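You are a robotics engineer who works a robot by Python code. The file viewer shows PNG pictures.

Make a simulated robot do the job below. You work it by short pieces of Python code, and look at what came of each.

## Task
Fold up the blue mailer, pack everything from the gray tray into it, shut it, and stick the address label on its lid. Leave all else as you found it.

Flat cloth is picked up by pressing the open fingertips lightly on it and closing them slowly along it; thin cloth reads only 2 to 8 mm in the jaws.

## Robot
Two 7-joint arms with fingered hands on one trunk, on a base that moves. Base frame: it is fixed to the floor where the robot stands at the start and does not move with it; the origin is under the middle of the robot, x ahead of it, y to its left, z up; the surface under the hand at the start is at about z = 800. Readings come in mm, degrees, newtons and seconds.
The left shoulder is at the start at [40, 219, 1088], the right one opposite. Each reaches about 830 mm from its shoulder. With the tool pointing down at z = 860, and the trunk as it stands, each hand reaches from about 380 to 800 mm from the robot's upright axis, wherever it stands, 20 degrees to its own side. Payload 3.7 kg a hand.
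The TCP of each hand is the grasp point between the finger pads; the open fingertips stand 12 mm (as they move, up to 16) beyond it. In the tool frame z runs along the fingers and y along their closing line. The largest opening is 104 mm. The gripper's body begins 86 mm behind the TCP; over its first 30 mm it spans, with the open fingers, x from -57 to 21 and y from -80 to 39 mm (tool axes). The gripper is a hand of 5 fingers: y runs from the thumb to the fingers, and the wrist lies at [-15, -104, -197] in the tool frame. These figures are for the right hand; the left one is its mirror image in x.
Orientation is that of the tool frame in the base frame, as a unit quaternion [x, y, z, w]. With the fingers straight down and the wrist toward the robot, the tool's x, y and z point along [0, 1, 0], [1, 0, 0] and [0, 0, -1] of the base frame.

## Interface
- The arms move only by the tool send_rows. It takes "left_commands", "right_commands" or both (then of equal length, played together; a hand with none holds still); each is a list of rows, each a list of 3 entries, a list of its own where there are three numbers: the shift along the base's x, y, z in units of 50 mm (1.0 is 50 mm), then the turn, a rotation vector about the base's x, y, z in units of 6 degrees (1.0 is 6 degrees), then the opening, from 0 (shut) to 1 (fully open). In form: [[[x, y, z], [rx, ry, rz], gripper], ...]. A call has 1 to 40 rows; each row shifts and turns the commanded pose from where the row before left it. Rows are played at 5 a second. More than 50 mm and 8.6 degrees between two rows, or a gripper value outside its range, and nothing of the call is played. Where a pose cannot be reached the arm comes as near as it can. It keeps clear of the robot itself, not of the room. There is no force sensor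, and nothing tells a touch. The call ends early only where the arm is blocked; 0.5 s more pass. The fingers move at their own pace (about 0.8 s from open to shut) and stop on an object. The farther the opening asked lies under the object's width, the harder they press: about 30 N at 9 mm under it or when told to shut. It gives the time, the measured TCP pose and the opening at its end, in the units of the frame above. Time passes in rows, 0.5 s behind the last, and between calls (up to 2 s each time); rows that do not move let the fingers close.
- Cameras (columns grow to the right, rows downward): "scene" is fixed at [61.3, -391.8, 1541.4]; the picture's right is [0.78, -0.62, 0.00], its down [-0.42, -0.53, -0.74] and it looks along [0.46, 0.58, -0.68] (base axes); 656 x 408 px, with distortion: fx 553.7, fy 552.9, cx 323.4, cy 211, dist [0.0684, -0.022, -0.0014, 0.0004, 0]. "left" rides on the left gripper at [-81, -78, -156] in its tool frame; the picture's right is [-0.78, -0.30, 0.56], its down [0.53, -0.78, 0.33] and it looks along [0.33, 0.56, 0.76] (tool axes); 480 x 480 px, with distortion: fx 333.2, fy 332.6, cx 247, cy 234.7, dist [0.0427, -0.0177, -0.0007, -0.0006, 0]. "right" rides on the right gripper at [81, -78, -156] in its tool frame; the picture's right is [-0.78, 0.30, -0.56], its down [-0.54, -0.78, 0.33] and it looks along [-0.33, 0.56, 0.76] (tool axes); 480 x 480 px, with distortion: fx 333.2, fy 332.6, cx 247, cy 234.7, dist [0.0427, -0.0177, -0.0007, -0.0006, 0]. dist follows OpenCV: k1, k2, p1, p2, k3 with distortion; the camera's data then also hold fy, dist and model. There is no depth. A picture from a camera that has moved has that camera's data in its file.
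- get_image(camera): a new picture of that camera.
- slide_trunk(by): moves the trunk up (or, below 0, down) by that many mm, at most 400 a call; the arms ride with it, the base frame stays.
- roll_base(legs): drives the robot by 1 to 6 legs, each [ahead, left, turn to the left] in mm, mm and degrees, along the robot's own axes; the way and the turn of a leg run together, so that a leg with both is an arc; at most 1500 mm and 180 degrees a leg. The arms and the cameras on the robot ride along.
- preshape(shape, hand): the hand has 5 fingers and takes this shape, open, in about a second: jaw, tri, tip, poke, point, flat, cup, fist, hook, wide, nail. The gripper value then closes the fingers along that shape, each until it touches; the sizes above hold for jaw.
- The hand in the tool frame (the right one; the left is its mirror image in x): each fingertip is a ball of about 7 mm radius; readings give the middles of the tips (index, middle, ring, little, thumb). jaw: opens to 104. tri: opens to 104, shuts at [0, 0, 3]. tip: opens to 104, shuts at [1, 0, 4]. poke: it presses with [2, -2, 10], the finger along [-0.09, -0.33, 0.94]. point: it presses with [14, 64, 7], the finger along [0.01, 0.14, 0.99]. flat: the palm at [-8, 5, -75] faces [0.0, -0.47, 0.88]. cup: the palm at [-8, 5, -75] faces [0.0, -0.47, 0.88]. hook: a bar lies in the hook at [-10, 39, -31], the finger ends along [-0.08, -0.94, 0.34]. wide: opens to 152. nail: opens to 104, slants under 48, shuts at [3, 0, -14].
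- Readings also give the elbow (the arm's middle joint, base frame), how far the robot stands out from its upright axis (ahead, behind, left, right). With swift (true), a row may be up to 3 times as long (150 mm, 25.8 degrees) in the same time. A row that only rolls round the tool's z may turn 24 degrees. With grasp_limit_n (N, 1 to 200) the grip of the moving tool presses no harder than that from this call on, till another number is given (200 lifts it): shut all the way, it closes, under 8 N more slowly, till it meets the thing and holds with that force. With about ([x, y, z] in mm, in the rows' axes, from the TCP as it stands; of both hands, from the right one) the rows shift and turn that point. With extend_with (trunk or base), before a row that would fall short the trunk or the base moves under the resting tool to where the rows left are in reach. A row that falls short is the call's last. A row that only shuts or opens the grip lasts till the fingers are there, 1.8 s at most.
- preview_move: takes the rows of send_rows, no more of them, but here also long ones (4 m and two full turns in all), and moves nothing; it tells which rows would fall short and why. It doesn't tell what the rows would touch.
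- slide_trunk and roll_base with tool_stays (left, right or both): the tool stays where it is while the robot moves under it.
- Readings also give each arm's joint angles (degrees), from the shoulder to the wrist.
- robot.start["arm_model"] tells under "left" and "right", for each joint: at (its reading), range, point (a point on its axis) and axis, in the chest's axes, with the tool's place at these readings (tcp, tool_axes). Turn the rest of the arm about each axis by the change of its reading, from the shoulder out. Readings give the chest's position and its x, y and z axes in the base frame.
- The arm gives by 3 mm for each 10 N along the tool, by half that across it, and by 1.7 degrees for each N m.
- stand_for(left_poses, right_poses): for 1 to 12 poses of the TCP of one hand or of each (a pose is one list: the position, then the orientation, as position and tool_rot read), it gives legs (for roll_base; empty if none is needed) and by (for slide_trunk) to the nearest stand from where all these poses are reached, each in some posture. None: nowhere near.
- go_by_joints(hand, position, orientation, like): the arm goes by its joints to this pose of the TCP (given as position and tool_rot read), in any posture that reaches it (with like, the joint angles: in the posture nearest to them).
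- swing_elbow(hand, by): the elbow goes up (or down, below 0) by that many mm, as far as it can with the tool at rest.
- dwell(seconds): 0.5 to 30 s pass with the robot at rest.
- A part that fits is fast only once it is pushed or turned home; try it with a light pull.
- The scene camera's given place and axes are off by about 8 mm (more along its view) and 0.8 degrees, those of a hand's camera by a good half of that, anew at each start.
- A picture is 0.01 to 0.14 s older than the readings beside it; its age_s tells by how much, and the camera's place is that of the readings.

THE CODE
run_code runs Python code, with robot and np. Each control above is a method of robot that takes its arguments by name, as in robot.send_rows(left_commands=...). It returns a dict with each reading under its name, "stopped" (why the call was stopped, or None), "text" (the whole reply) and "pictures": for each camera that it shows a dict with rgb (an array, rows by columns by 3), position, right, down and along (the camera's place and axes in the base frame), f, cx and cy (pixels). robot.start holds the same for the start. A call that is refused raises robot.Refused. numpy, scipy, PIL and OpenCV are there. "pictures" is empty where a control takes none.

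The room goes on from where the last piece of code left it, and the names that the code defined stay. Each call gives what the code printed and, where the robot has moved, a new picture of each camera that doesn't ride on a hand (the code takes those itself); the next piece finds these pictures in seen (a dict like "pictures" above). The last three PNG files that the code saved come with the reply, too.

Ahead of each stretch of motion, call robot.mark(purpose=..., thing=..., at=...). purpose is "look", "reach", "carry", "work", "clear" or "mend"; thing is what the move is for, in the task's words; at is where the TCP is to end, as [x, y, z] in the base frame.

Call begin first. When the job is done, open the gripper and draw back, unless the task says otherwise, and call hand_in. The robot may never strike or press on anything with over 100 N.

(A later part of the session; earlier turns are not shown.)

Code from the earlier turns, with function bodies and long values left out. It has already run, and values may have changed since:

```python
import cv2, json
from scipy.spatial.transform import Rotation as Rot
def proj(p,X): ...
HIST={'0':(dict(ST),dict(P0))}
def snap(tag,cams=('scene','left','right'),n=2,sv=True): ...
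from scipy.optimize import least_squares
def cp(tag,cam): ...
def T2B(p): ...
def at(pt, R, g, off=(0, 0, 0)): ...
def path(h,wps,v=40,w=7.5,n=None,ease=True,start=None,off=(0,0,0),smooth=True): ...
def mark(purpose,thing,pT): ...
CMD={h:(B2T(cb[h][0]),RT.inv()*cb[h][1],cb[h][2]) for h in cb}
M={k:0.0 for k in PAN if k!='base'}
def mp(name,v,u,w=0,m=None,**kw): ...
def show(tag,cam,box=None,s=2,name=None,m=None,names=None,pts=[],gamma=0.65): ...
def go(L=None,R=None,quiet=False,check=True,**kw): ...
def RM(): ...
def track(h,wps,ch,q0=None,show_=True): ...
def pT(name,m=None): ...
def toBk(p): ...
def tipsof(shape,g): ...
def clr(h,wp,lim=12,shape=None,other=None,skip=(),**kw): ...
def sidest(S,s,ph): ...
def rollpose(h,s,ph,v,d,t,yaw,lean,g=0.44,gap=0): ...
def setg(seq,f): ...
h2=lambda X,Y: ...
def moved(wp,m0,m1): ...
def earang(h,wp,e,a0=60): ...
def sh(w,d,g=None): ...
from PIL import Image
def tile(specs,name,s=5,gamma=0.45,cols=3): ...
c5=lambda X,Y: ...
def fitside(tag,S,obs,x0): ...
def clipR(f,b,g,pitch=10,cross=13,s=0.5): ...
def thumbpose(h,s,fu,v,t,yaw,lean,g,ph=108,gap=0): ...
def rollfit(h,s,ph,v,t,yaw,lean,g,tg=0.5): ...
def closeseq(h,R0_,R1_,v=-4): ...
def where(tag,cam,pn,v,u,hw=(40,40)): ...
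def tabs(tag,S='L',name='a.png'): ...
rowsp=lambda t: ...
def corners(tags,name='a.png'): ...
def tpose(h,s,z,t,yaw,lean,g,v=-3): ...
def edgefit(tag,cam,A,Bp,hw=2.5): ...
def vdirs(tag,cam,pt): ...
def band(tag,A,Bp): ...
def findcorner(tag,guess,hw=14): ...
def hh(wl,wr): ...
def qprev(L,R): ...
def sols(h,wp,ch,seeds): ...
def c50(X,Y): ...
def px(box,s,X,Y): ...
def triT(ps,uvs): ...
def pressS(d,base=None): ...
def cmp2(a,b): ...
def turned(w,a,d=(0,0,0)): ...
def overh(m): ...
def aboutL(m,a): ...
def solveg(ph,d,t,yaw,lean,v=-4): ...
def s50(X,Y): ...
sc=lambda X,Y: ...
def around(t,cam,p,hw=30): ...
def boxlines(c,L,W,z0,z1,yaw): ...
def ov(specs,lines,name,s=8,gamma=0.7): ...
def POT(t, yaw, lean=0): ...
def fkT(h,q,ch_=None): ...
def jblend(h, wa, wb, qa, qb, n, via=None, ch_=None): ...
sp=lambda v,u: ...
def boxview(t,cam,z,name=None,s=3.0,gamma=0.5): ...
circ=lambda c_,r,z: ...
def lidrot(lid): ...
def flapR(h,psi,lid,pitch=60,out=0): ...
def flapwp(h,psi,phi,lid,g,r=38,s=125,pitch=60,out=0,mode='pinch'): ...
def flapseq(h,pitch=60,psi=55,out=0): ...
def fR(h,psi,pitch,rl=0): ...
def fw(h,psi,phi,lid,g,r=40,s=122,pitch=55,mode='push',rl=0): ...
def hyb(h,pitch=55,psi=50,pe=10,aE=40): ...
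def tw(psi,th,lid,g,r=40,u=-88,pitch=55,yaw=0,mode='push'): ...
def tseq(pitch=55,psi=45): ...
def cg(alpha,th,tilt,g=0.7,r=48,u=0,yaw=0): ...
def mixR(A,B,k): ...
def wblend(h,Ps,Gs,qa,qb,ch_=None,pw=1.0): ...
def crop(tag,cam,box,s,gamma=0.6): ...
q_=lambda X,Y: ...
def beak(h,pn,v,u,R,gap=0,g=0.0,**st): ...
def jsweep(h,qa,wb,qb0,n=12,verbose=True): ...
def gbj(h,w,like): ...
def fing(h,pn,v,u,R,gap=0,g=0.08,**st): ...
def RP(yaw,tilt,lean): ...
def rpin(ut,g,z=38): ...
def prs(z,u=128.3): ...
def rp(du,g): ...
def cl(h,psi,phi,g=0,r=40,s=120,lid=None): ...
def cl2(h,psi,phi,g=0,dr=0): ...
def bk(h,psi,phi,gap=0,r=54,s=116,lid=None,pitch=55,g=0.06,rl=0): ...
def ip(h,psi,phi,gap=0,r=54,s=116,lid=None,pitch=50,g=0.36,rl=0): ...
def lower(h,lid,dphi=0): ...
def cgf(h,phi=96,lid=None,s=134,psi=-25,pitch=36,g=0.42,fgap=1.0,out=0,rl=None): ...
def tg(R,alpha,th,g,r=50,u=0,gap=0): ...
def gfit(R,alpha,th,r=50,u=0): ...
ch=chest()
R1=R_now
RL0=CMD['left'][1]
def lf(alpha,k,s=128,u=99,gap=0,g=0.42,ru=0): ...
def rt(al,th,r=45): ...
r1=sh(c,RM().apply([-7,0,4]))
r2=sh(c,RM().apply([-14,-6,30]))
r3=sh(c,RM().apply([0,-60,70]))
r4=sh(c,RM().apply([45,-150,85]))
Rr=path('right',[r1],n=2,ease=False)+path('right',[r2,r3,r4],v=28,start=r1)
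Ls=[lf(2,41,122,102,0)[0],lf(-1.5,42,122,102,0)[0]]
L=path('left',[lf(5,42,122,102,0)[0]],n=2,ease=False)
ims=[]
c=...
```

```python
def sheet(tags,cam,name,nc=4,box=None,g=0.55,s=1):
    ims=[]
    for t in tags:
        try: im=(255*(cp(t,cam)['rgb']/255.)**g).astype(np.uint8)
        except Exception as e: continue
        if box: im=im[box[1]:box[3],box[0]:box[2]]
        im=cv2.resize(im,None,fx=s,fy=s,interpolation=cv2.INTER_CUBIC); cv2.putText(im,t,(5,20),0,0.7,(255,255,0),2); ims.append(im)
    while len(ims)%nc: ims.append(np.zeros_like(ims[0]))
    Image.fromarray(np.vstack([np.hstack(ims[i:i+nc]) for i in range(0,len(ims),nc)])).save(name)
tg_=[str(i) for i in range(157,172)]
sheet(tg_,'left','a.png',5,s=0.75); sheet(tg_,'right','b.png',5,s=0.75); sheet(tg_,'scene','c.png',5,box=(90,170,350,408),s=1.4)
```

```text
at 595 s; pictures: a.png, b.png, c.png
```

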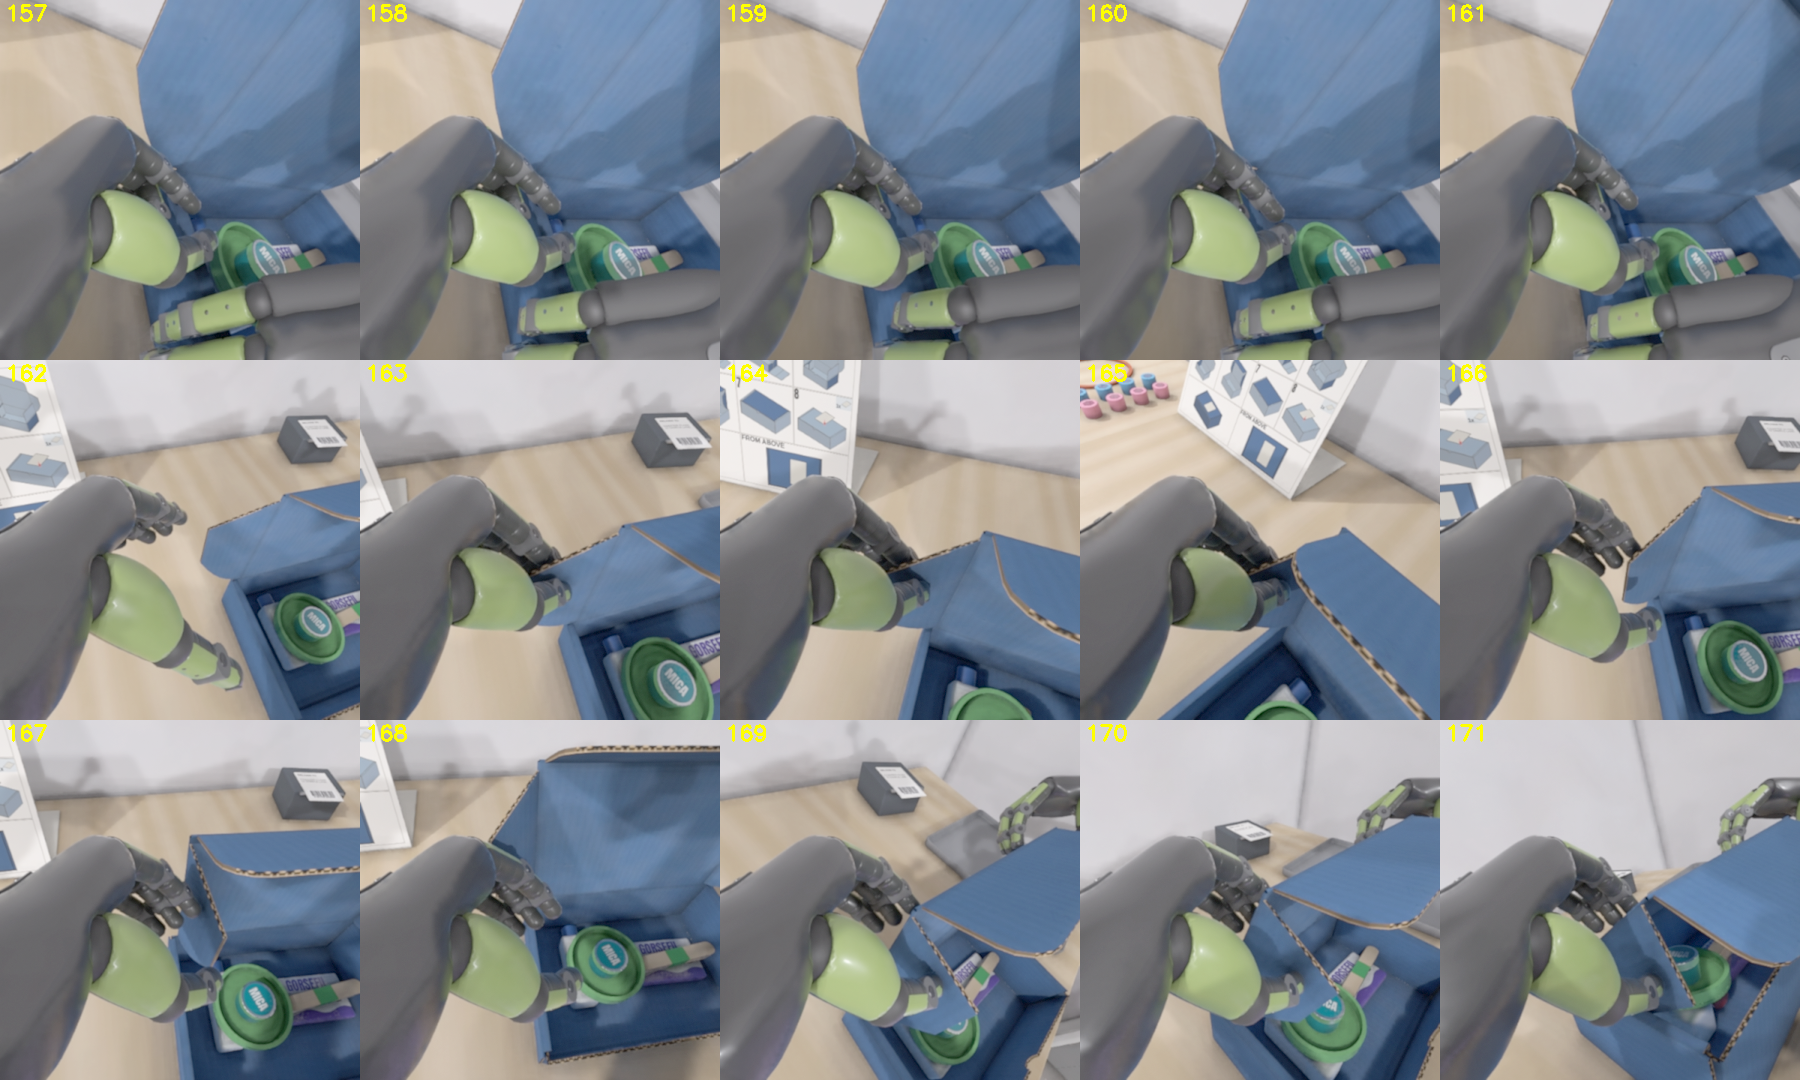

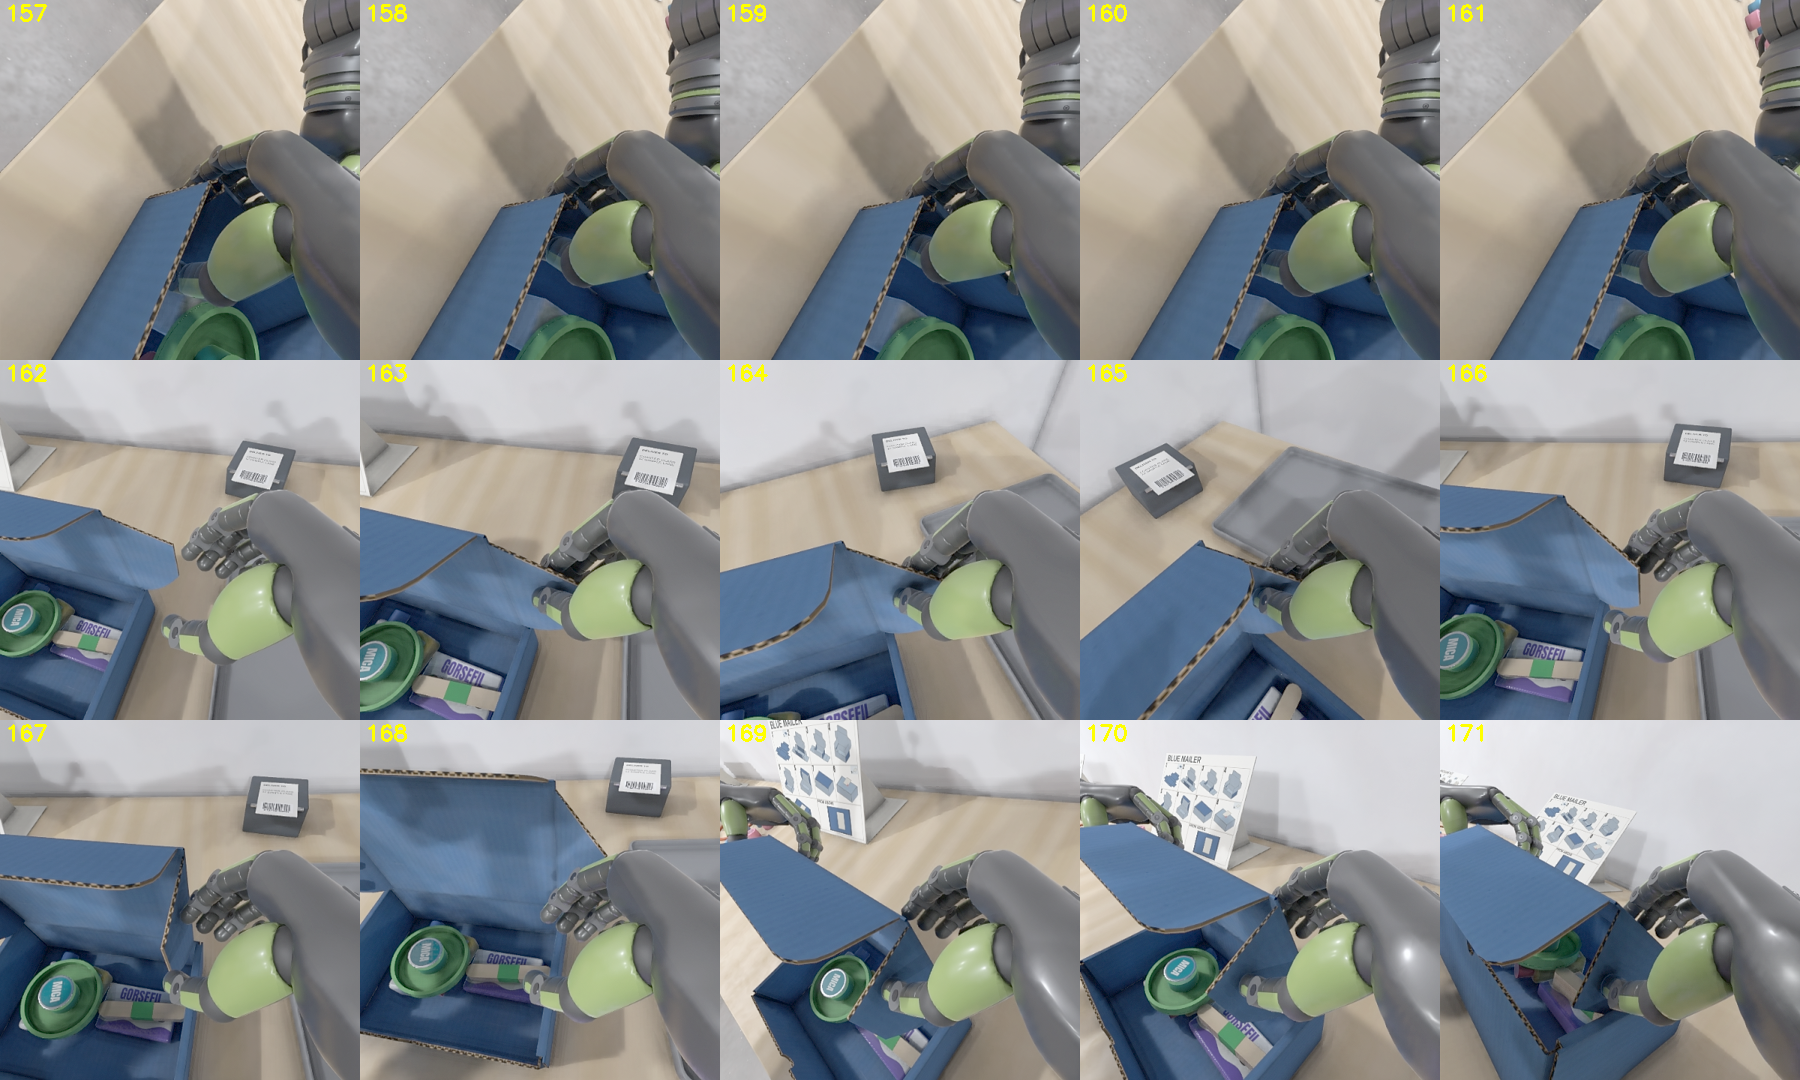

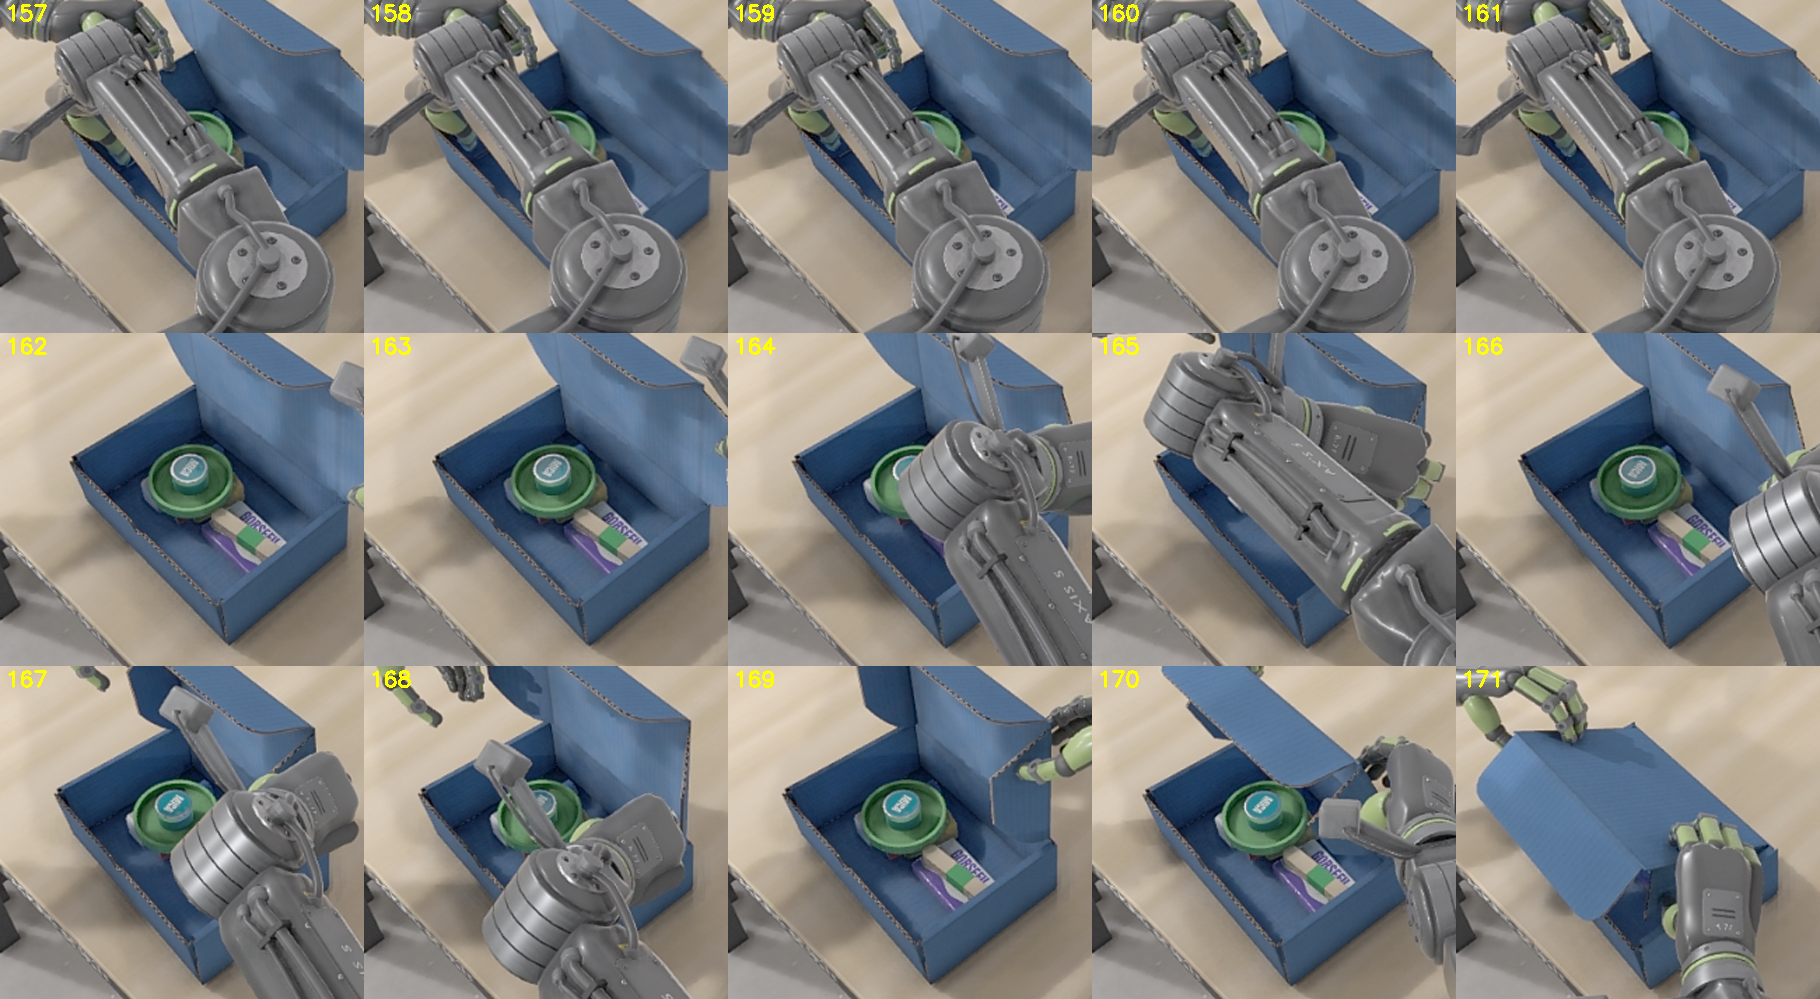

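```python
def zoom(t,c,box,s,name,g=0.55):
    im=(255*(cp(t,c)['rgb']/255.)**g).astype(np.uint8)[box[1]:box[3],box[0]:box[2]]
    im=cv2.resize(im,None,fx=s,fy=s,interpolation=cv2.INTER_CUBIC)
    if name: Image.fromarray(im).save(name)
    return im
bL=(110,220,400,440); bR=(0,220,290,440); bS=(130,230,310,380)
zoom('168','left',bL,4,'a.png'); zoom('168','right',bR,4,'b.png'); zoom('169','scene',bS,6,'c.png')
```

```text
at 595 s; pictures: a.png, b.png, c.png
```

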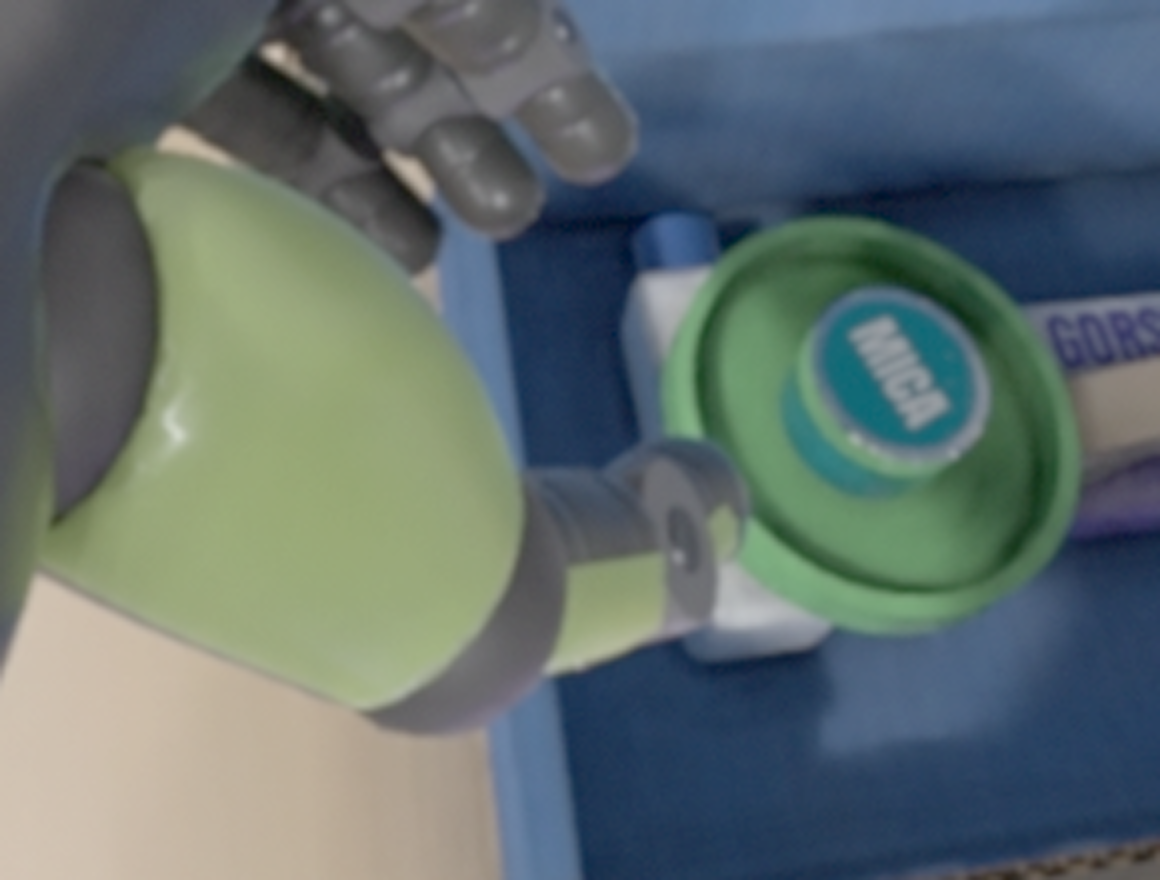

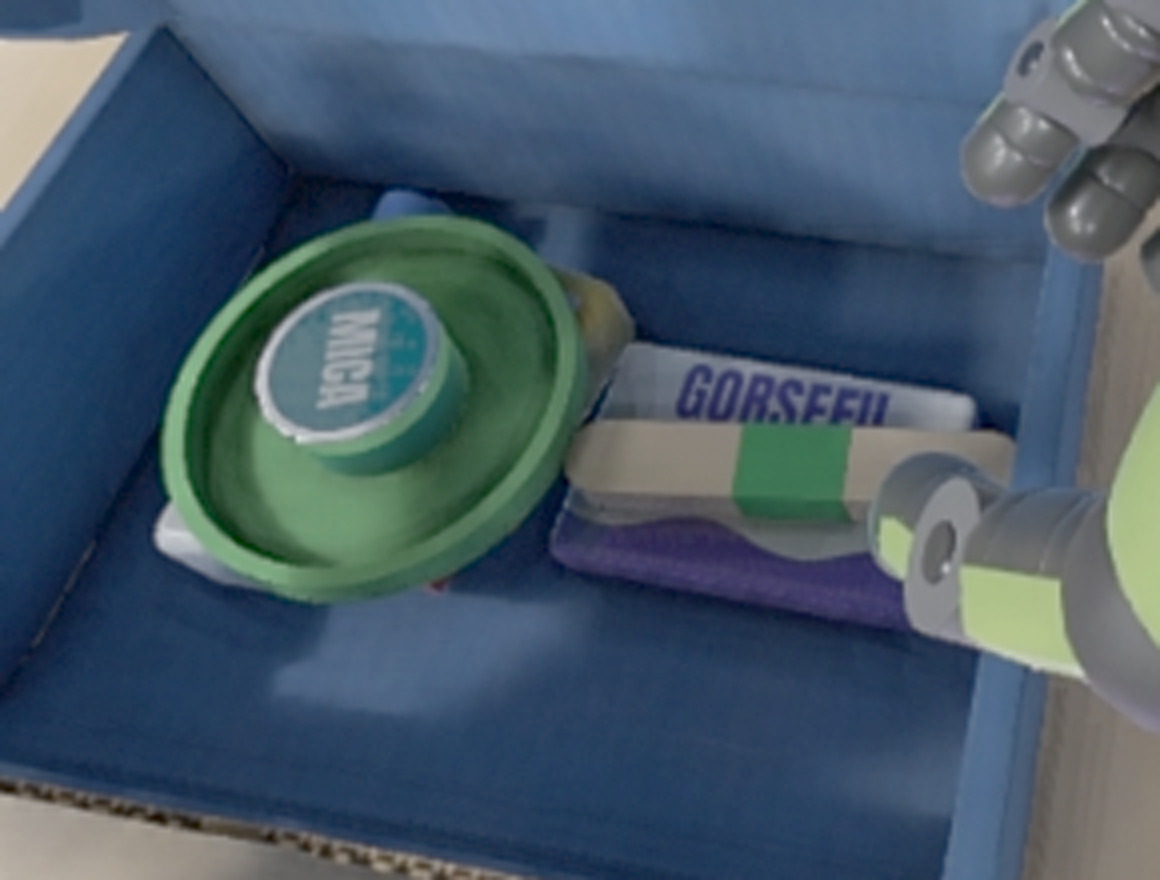

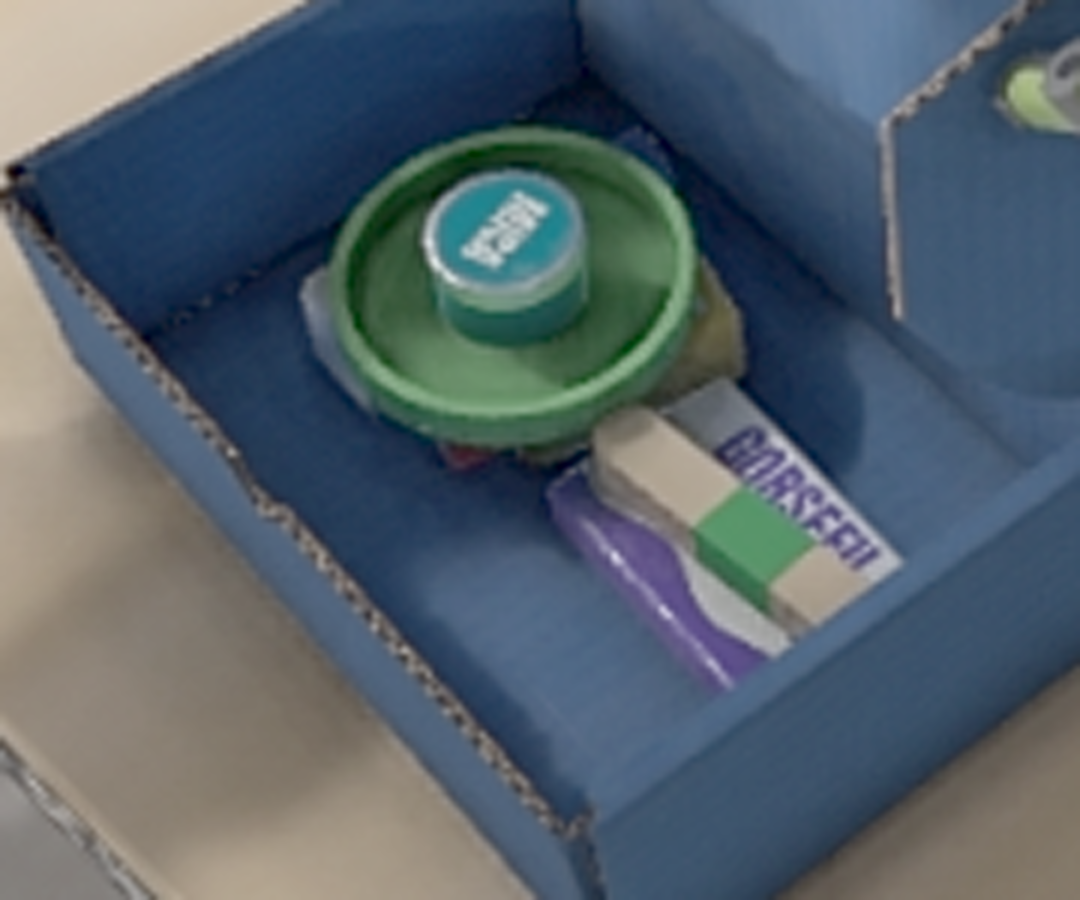

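```python
M168=dict(M); M168.update(dv=-62,du=-78.9,yaw=-7.9)
def toB168(p):
    R,t=pT('base',M168); return R.T@(np.array(p)-t)
cl,cr,cs=cp('168','left'),cp('168','right'),cp('169','scene')
uv=[px(bL,4,900,374),px(bR,4,352,361),px(bS,6,505,232)]
for idx in ([0,1],[0,2],[1,2],[0,1,2]):
    x,r=triT([[cl,cr,cs][i] for i in idx],[uv[i] for i in idx]); print('jar top',idx,np.round(toB168(x),1),r)
zoom('163','right',(0,320,260,480),4.5,'a.png'); zoom('168','left',(300,230,480,400),6,'b.png'); zoom('162','right',(0,270,230,450),5,'c.png')
```

```text
jar top [0, 1] [11.1 36.3 67.8] [-0.1 -0.4 -0.1  0.4]
jar top [0, 2] [11.2 35.8 66.4] [ 0.   0.1  0.1 -0.1]
jar top [1, 2] [15.7 44.3 56. ] [-0.1  0.2  0.4 -0.2]
jar top [0, 1, 2] [11.2 36.2 67.4] [-0.1 -0.3  0.2  0.6 -0.1 -0.7]
at 595 s; pictures: a.png, b.png, c.png
```

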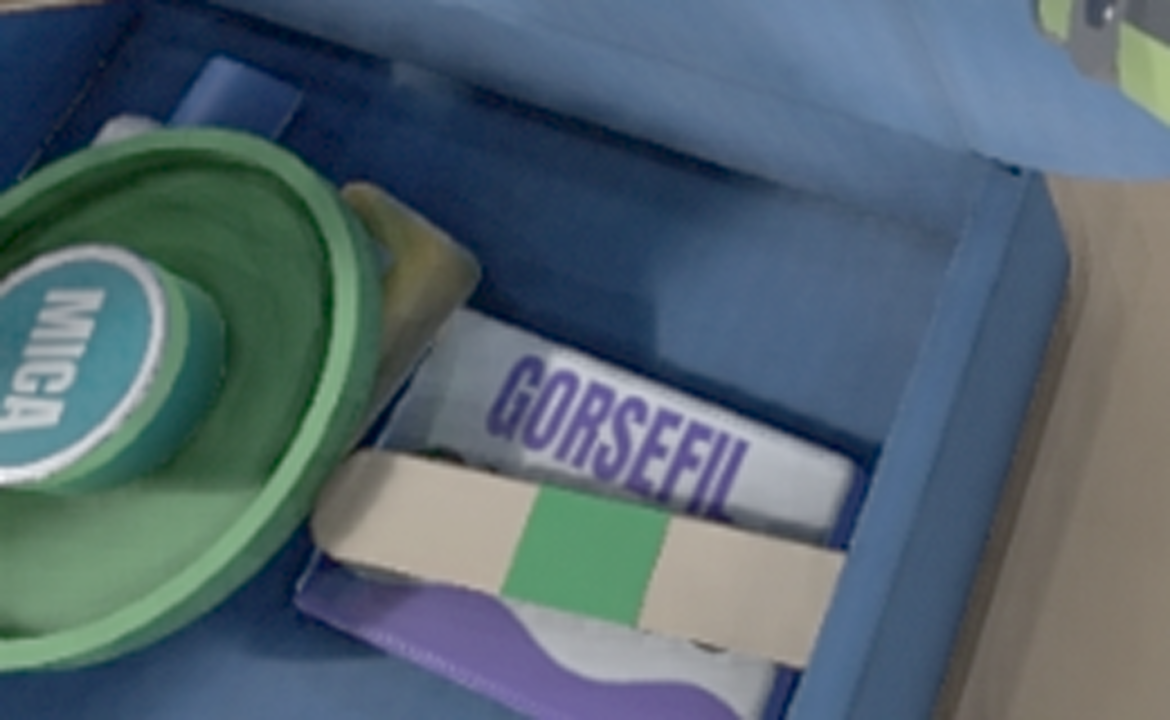

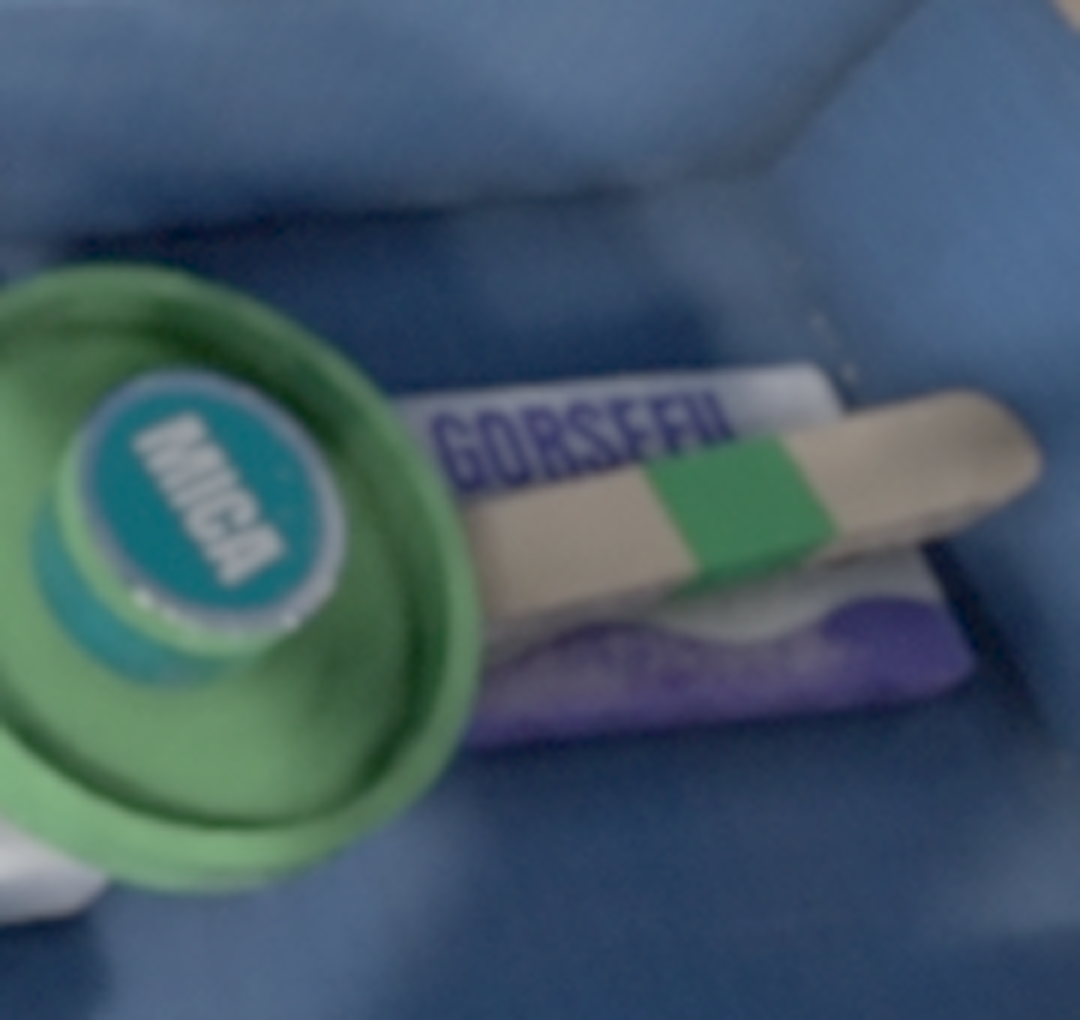

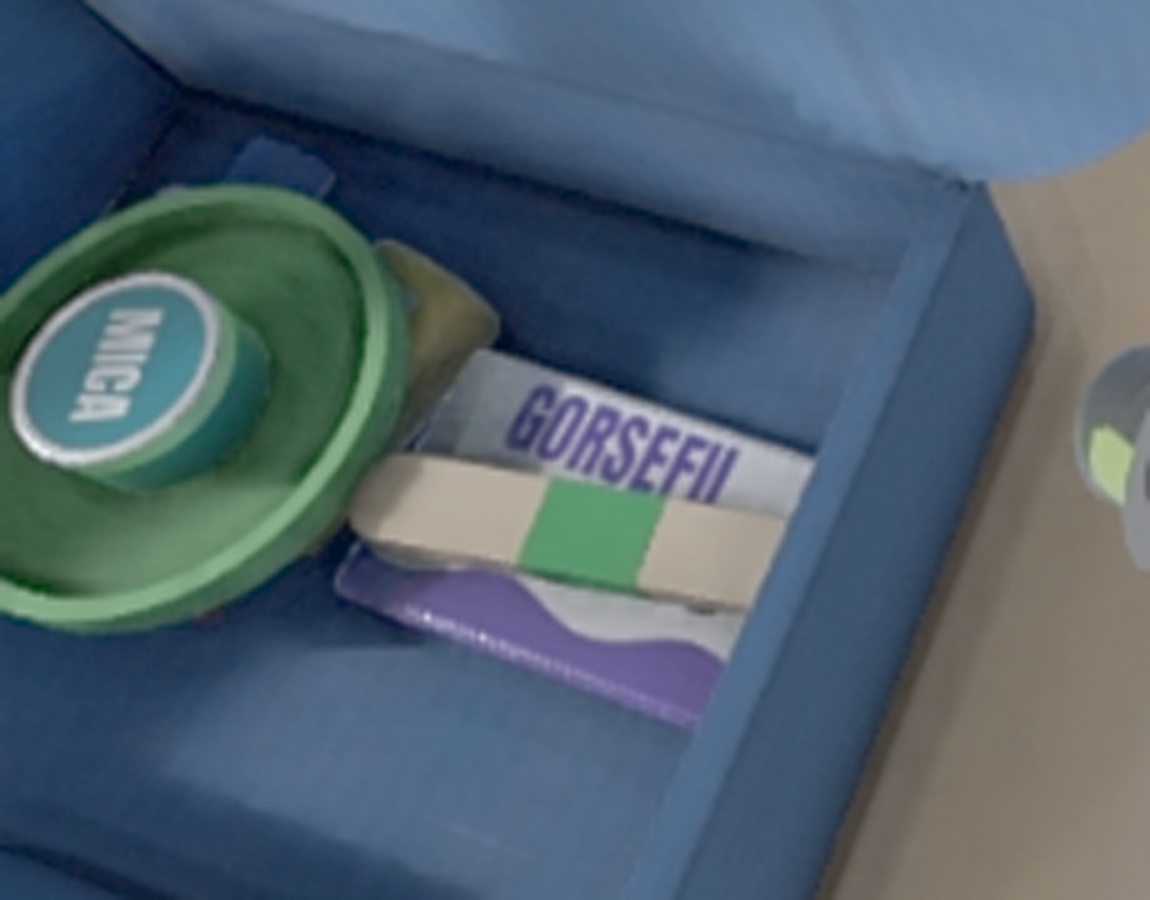

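```python
b2=(300,230,480,400)
P={'band BL':[(645,460),(742,424),(740,487)],'band BR':[(778,437),(852,428),(812,547)],'band FL':[(697,572),(732,498),(695,526)],'band FR':[(835,538),None,(770,588)],'pack BR':[(815,367),(972,398),None]}
for k,v in P.items():
    cs_=[c for c,a in zip([cl,cr,cs],v) if a]; uv=[px(b,s,*a) for (b,s),a in zip([(b2,6),(bR,4),(bS,6)],v) if a]
    x,r=triT(cs_,uv); print(k,np.round(toB168(x),1),r)
def onz(c,uv,z):
    s=least_squares(lambda x:proj(c,T2B([x[0],x[1],z]))[0]-uv,[-60,-100]); return np.round(toB168([*s.x,z]),1)
for z in (25,30,35):
    print(z,'stick R end',onz(cl,px(b2,6,1030,425),z),'L end',onz(cr,px(bR,4,566,460),z),onz(cs,px(bS,6,605,420),z))
for z in (10,15): print(z,'pack FR',onz(cl,px(b2,6,975,660),z),'BR',onz(cl,px(b2,6,815,367),z))
print('wall floor edge',onz(cl,px(b2,6,850,372),2),onz(cl,px(b2,6,1062,762),2),onz(cl,px(b2,6,765,175),2))
```

```text
band BL [ 20.9 -51.5  37.6] [-0.1  1.   0.8  0.2  0.4 -1.9]
band BR [ 24.2 -78.4  35.4] [-0.1  0.3  0.3  0.8  0.8 -1.5]
band FL [  3.2 -53.5  35.4] [-0.1 -0.1  0.5  0.2 -0.5 -0.4]
band FR [  7.  -81.3  33.1] [ 0.  0.  0. -0.]
pack BR [  43.4 -104.1   19.9] [-0.  -0.1 -0.   0.1]
25 stick R end [  26.1 -133.7   25. ] L end [ 9.6 -4.1 25. ] [ 9.6 -4.  25. ]
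30 stick R end [  24.2 -129.3   30. ] L end [ 8.  -6.3 30. ] [ 7.8 -7.5 30. ]
35 stick R end [  22.3 -124.8   35. ] L end [ 6.4 -8.6 35. ] [  6.  -11.1  35. ]
10 pack FR [  -8.9 -112.4   10. ] BR [  47.6 -111.8   10. ]
15 pack FR [ -10.2 -108.5   15. ] BR [  45.4 -107.9   15. ]
wall floor edge [  49.3 -124.6    2. ] [ -25.1 -124.5    2. ] [  94.4 -129.3    2. ]
at 595 s; pictures: none, as the robot has not moved
```

```python
M['lid']=180-M['back']-5.6; M['flL']=88.5; M['flR']=88.5
def sideR(h,k,ru=0):
    sg=1 if h=='left' else -1; B=RL0 if h=='left' else R1
    return RM()*Rot.from_euler('y',-ru,degrees=True)*Rot.from_euler('x',sg*k,degrees=True)*RM().inv()*B
def lift(h,alpha,gap,k=28,s=150,d=4.5,g=None,ru=0,dz=0):
    sg=1 if h=='left' else -1; g=g or CMD[h][2]; lid=180-M['back']-alpha; R=sideR(h,k,ru)
    tip=tipsof('jaw',g)[4]; p=mp('lid',163.5+s,sg*(121.5+7+gap),d,lid=lid)
    return at(p+[0,0,dz],R,g,tip),{'lid':lid}
for h in ('left','right'):
    for al in (5.6,20,35,50):
        w,st=lift(h,al,0,ru=-(al-5.6)*0.5); mir=[-1,1,1] if h=='left' else [1,1,1]
        q,out=track(h,[w],ch,show_=False)
        print(h,al,[np.round(toBk(w[0]+w[1].apply(t*mir))).astype(int).tolist() for t in tipsof('jaw',w[2])[[0,1,2,4]]],clr(h,w,6,**st),np.round(q),round(out[0][1]))
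print(toBk(mp('tL',-60,213,-1)),toBk(mp('tR',-60,-213,-1)),toBk(mp('lid',313.5,120.5,-1)))
show('179','left',(240,200,480,400),4.5,'a.png',names=['lid','tL','flL'])
show('179','scene',(190,300,330,408),8,'b.png',names=['lid','tR','flR'])
show('179','right',(0,260,330,480),3.5,'c.png',names=['lid','tR'])
```

```text
left 5.6 [[-32, 84, 111], [-20, 95, 109], [-7, 107, 112], [-65, 129, 89]] lid:th6 2, flL:th6 -0, eFL:th6 4, sL:th6 4, tL:th6 2, iL:th6 3 [ 51.  69. -52. 114. 104. -41. -24.] 30
left 20 [[-23, 84, 144], [-10, 95, 140], [2, 107, 141], [-58, 128, 126]] lid:th6 2, flL:th6 -0 [ 58.  64. -50. 109. 105. -54. -16.] 35
left 35 [[-4, 84, 174], [8, 95, 169], [21, 107, 168], [-41, 128, 161]] lid:th6 2, flL:th6 -0 [ 66.  56. -50.  99. 106. -67. -11.] 45
left 50 [[23, 84, 199], [34, 95, 192], [47, 107, 190], [-15, 128, 191]] lid:th6 2, flL:th6 -0 [ 74.  48. -51.  86. 107. -78.  -9.] 37
right 5.6 [[-26, -77, 115], [-13, -88, 113], [-1, -100, 116], [-65, -129, 89]] lid:th6 2, flR:th6 -0, eFR:th6 4, sR:th6 4, tR:th6 2, iR:th6 3 [ 65.  50. -71. 131.  41. -51.  49.] 13
right 20 [[-16, -77, 147], [-3, -88, 143], [10, -100, 144], [-58, -128, 126]] lid:th6 2, flR:th6 -0 [ 73.  49. -70. 126.  58. -53.  45.] 18
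right 35 [[4, -77, 176], [16, -88, 171], [28, -100, 171], [-41, -128, 161]] lid:th6 2, flR:th6 -0 [ 77.  46. -66. 117.  74. -58.  38.] 27
right 50 [[31, -77, 200], [42, -88, 193], [55, -100, 191], [-15, -128, 191]] lid:th6 2, flR:th6 -0 [ 78.  40. -61. 105.  85. -65.  32.] 39
[-60.         129.64423089  79.85815418] [ -60.         -129.57706432   79.70683347] [-64.43629613 120.5         94.62905873]
at 595 s; pictures: a.png, b.png, c.png
```

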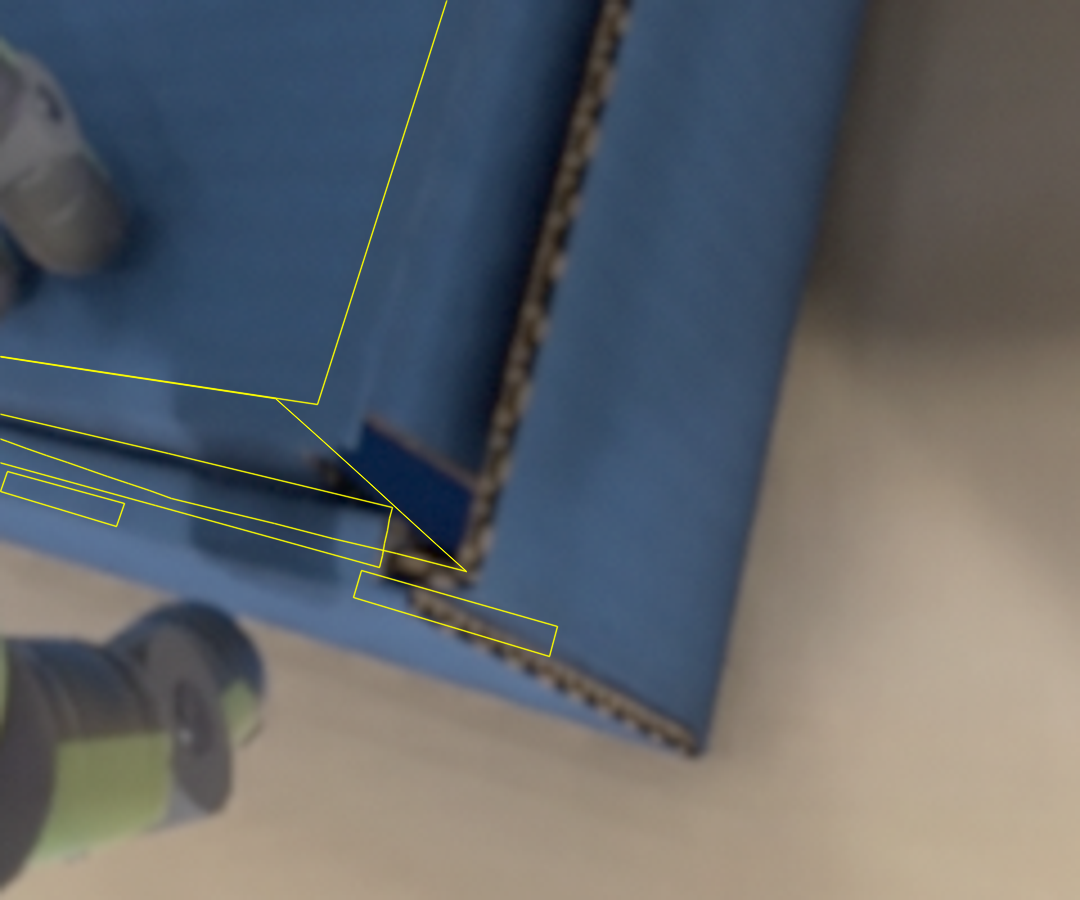

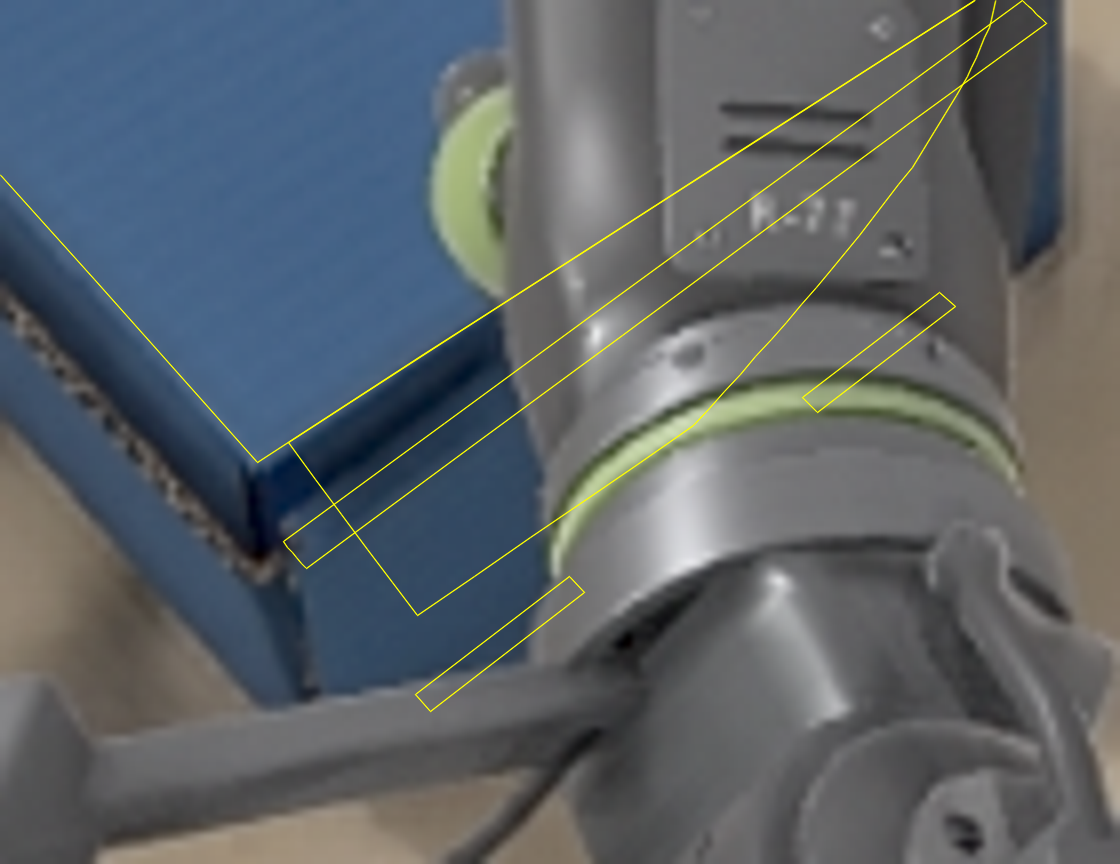

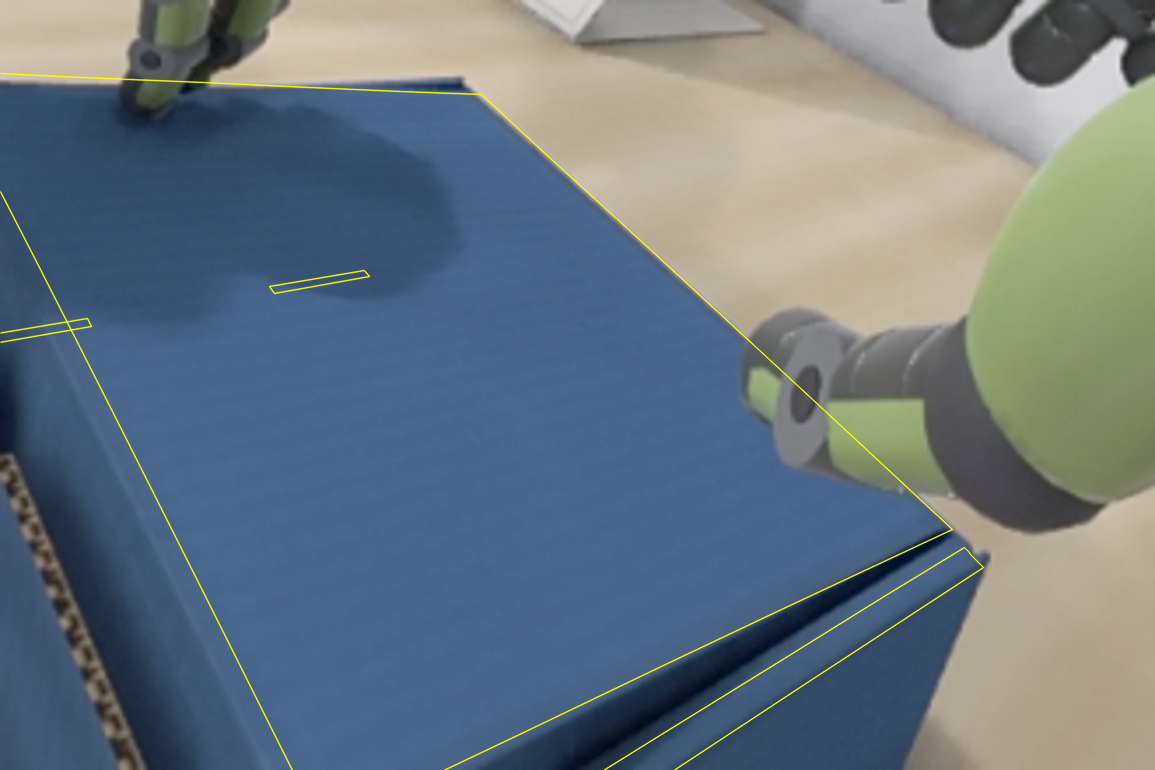

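```python
wl=lift('left',5.6,7,s=153,dz=3)[0]; wr=lift('right',5.6,7,s=153,dz=3)[0]
L=path('left',[sh(CMD['left'],[0,0,8]),sh(wl,RM().apply([0,2,4])),wl],n=9)
Rr=path('right',[sh(wr,RM().apply([4,-12,45])),wr],n=9)
print(qprev(L,Rr))
for a,b in zip(L,Rr): print(clr('left',a,6),'|',clr('right',b,6))
mark('mend','lid of the mailer',wr[0])
go(L,Rr)
snap('180',sv=False)
show('180','left',(180,160,480,420),3.5,'a.png',names=['lid','tL','flL'])
show('180','scene',(100,180,350,408),4,'b.png',names=['lid'])
show('180','right',(0,160,300,420),3.5,'c.png',names=['lid','tR','flR'])
```

```text
ok
lid:idx6 5 | 
 | 
 | 
 | 
 | 
 | 
 | 
 | 
 | 
t 597.2 stopped None base [-184.6, -15.0, 11.6] chest z 1086.4
left T [-94.2  40.9 106.3] dev [0.9 1.9 0.2] rot [-0.1 -0.1  0.1] w 43.8 q [55, 71, -56, 115, 107, -40, -26]
    idx [-82.6  14.7 114.2] mid [-69.3  24.2 112.6] thumb [-110.2   61.6   92.5] tool [-5.4, 29.0, 3.8] [-0.8, -29.4, 3.0]
right T [-122.1 -184.7  106.6] dev [-0.9  3.4 -1.4] rot [ 0.  -0.2  0.4] w 53.7 q [80, 53, -88, 132, 38, -44, 59]
    idx [-101.1 -158.2  116.3] mid [ -89.5 -170.9  114.9] thumb [-145.9 -204.9   89.9] tool [6.4, 34.4, 4.3] [-0.4, -35.2, 3.6]
at 597 s; pictures: scene, a.png, b.png, c.png
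```

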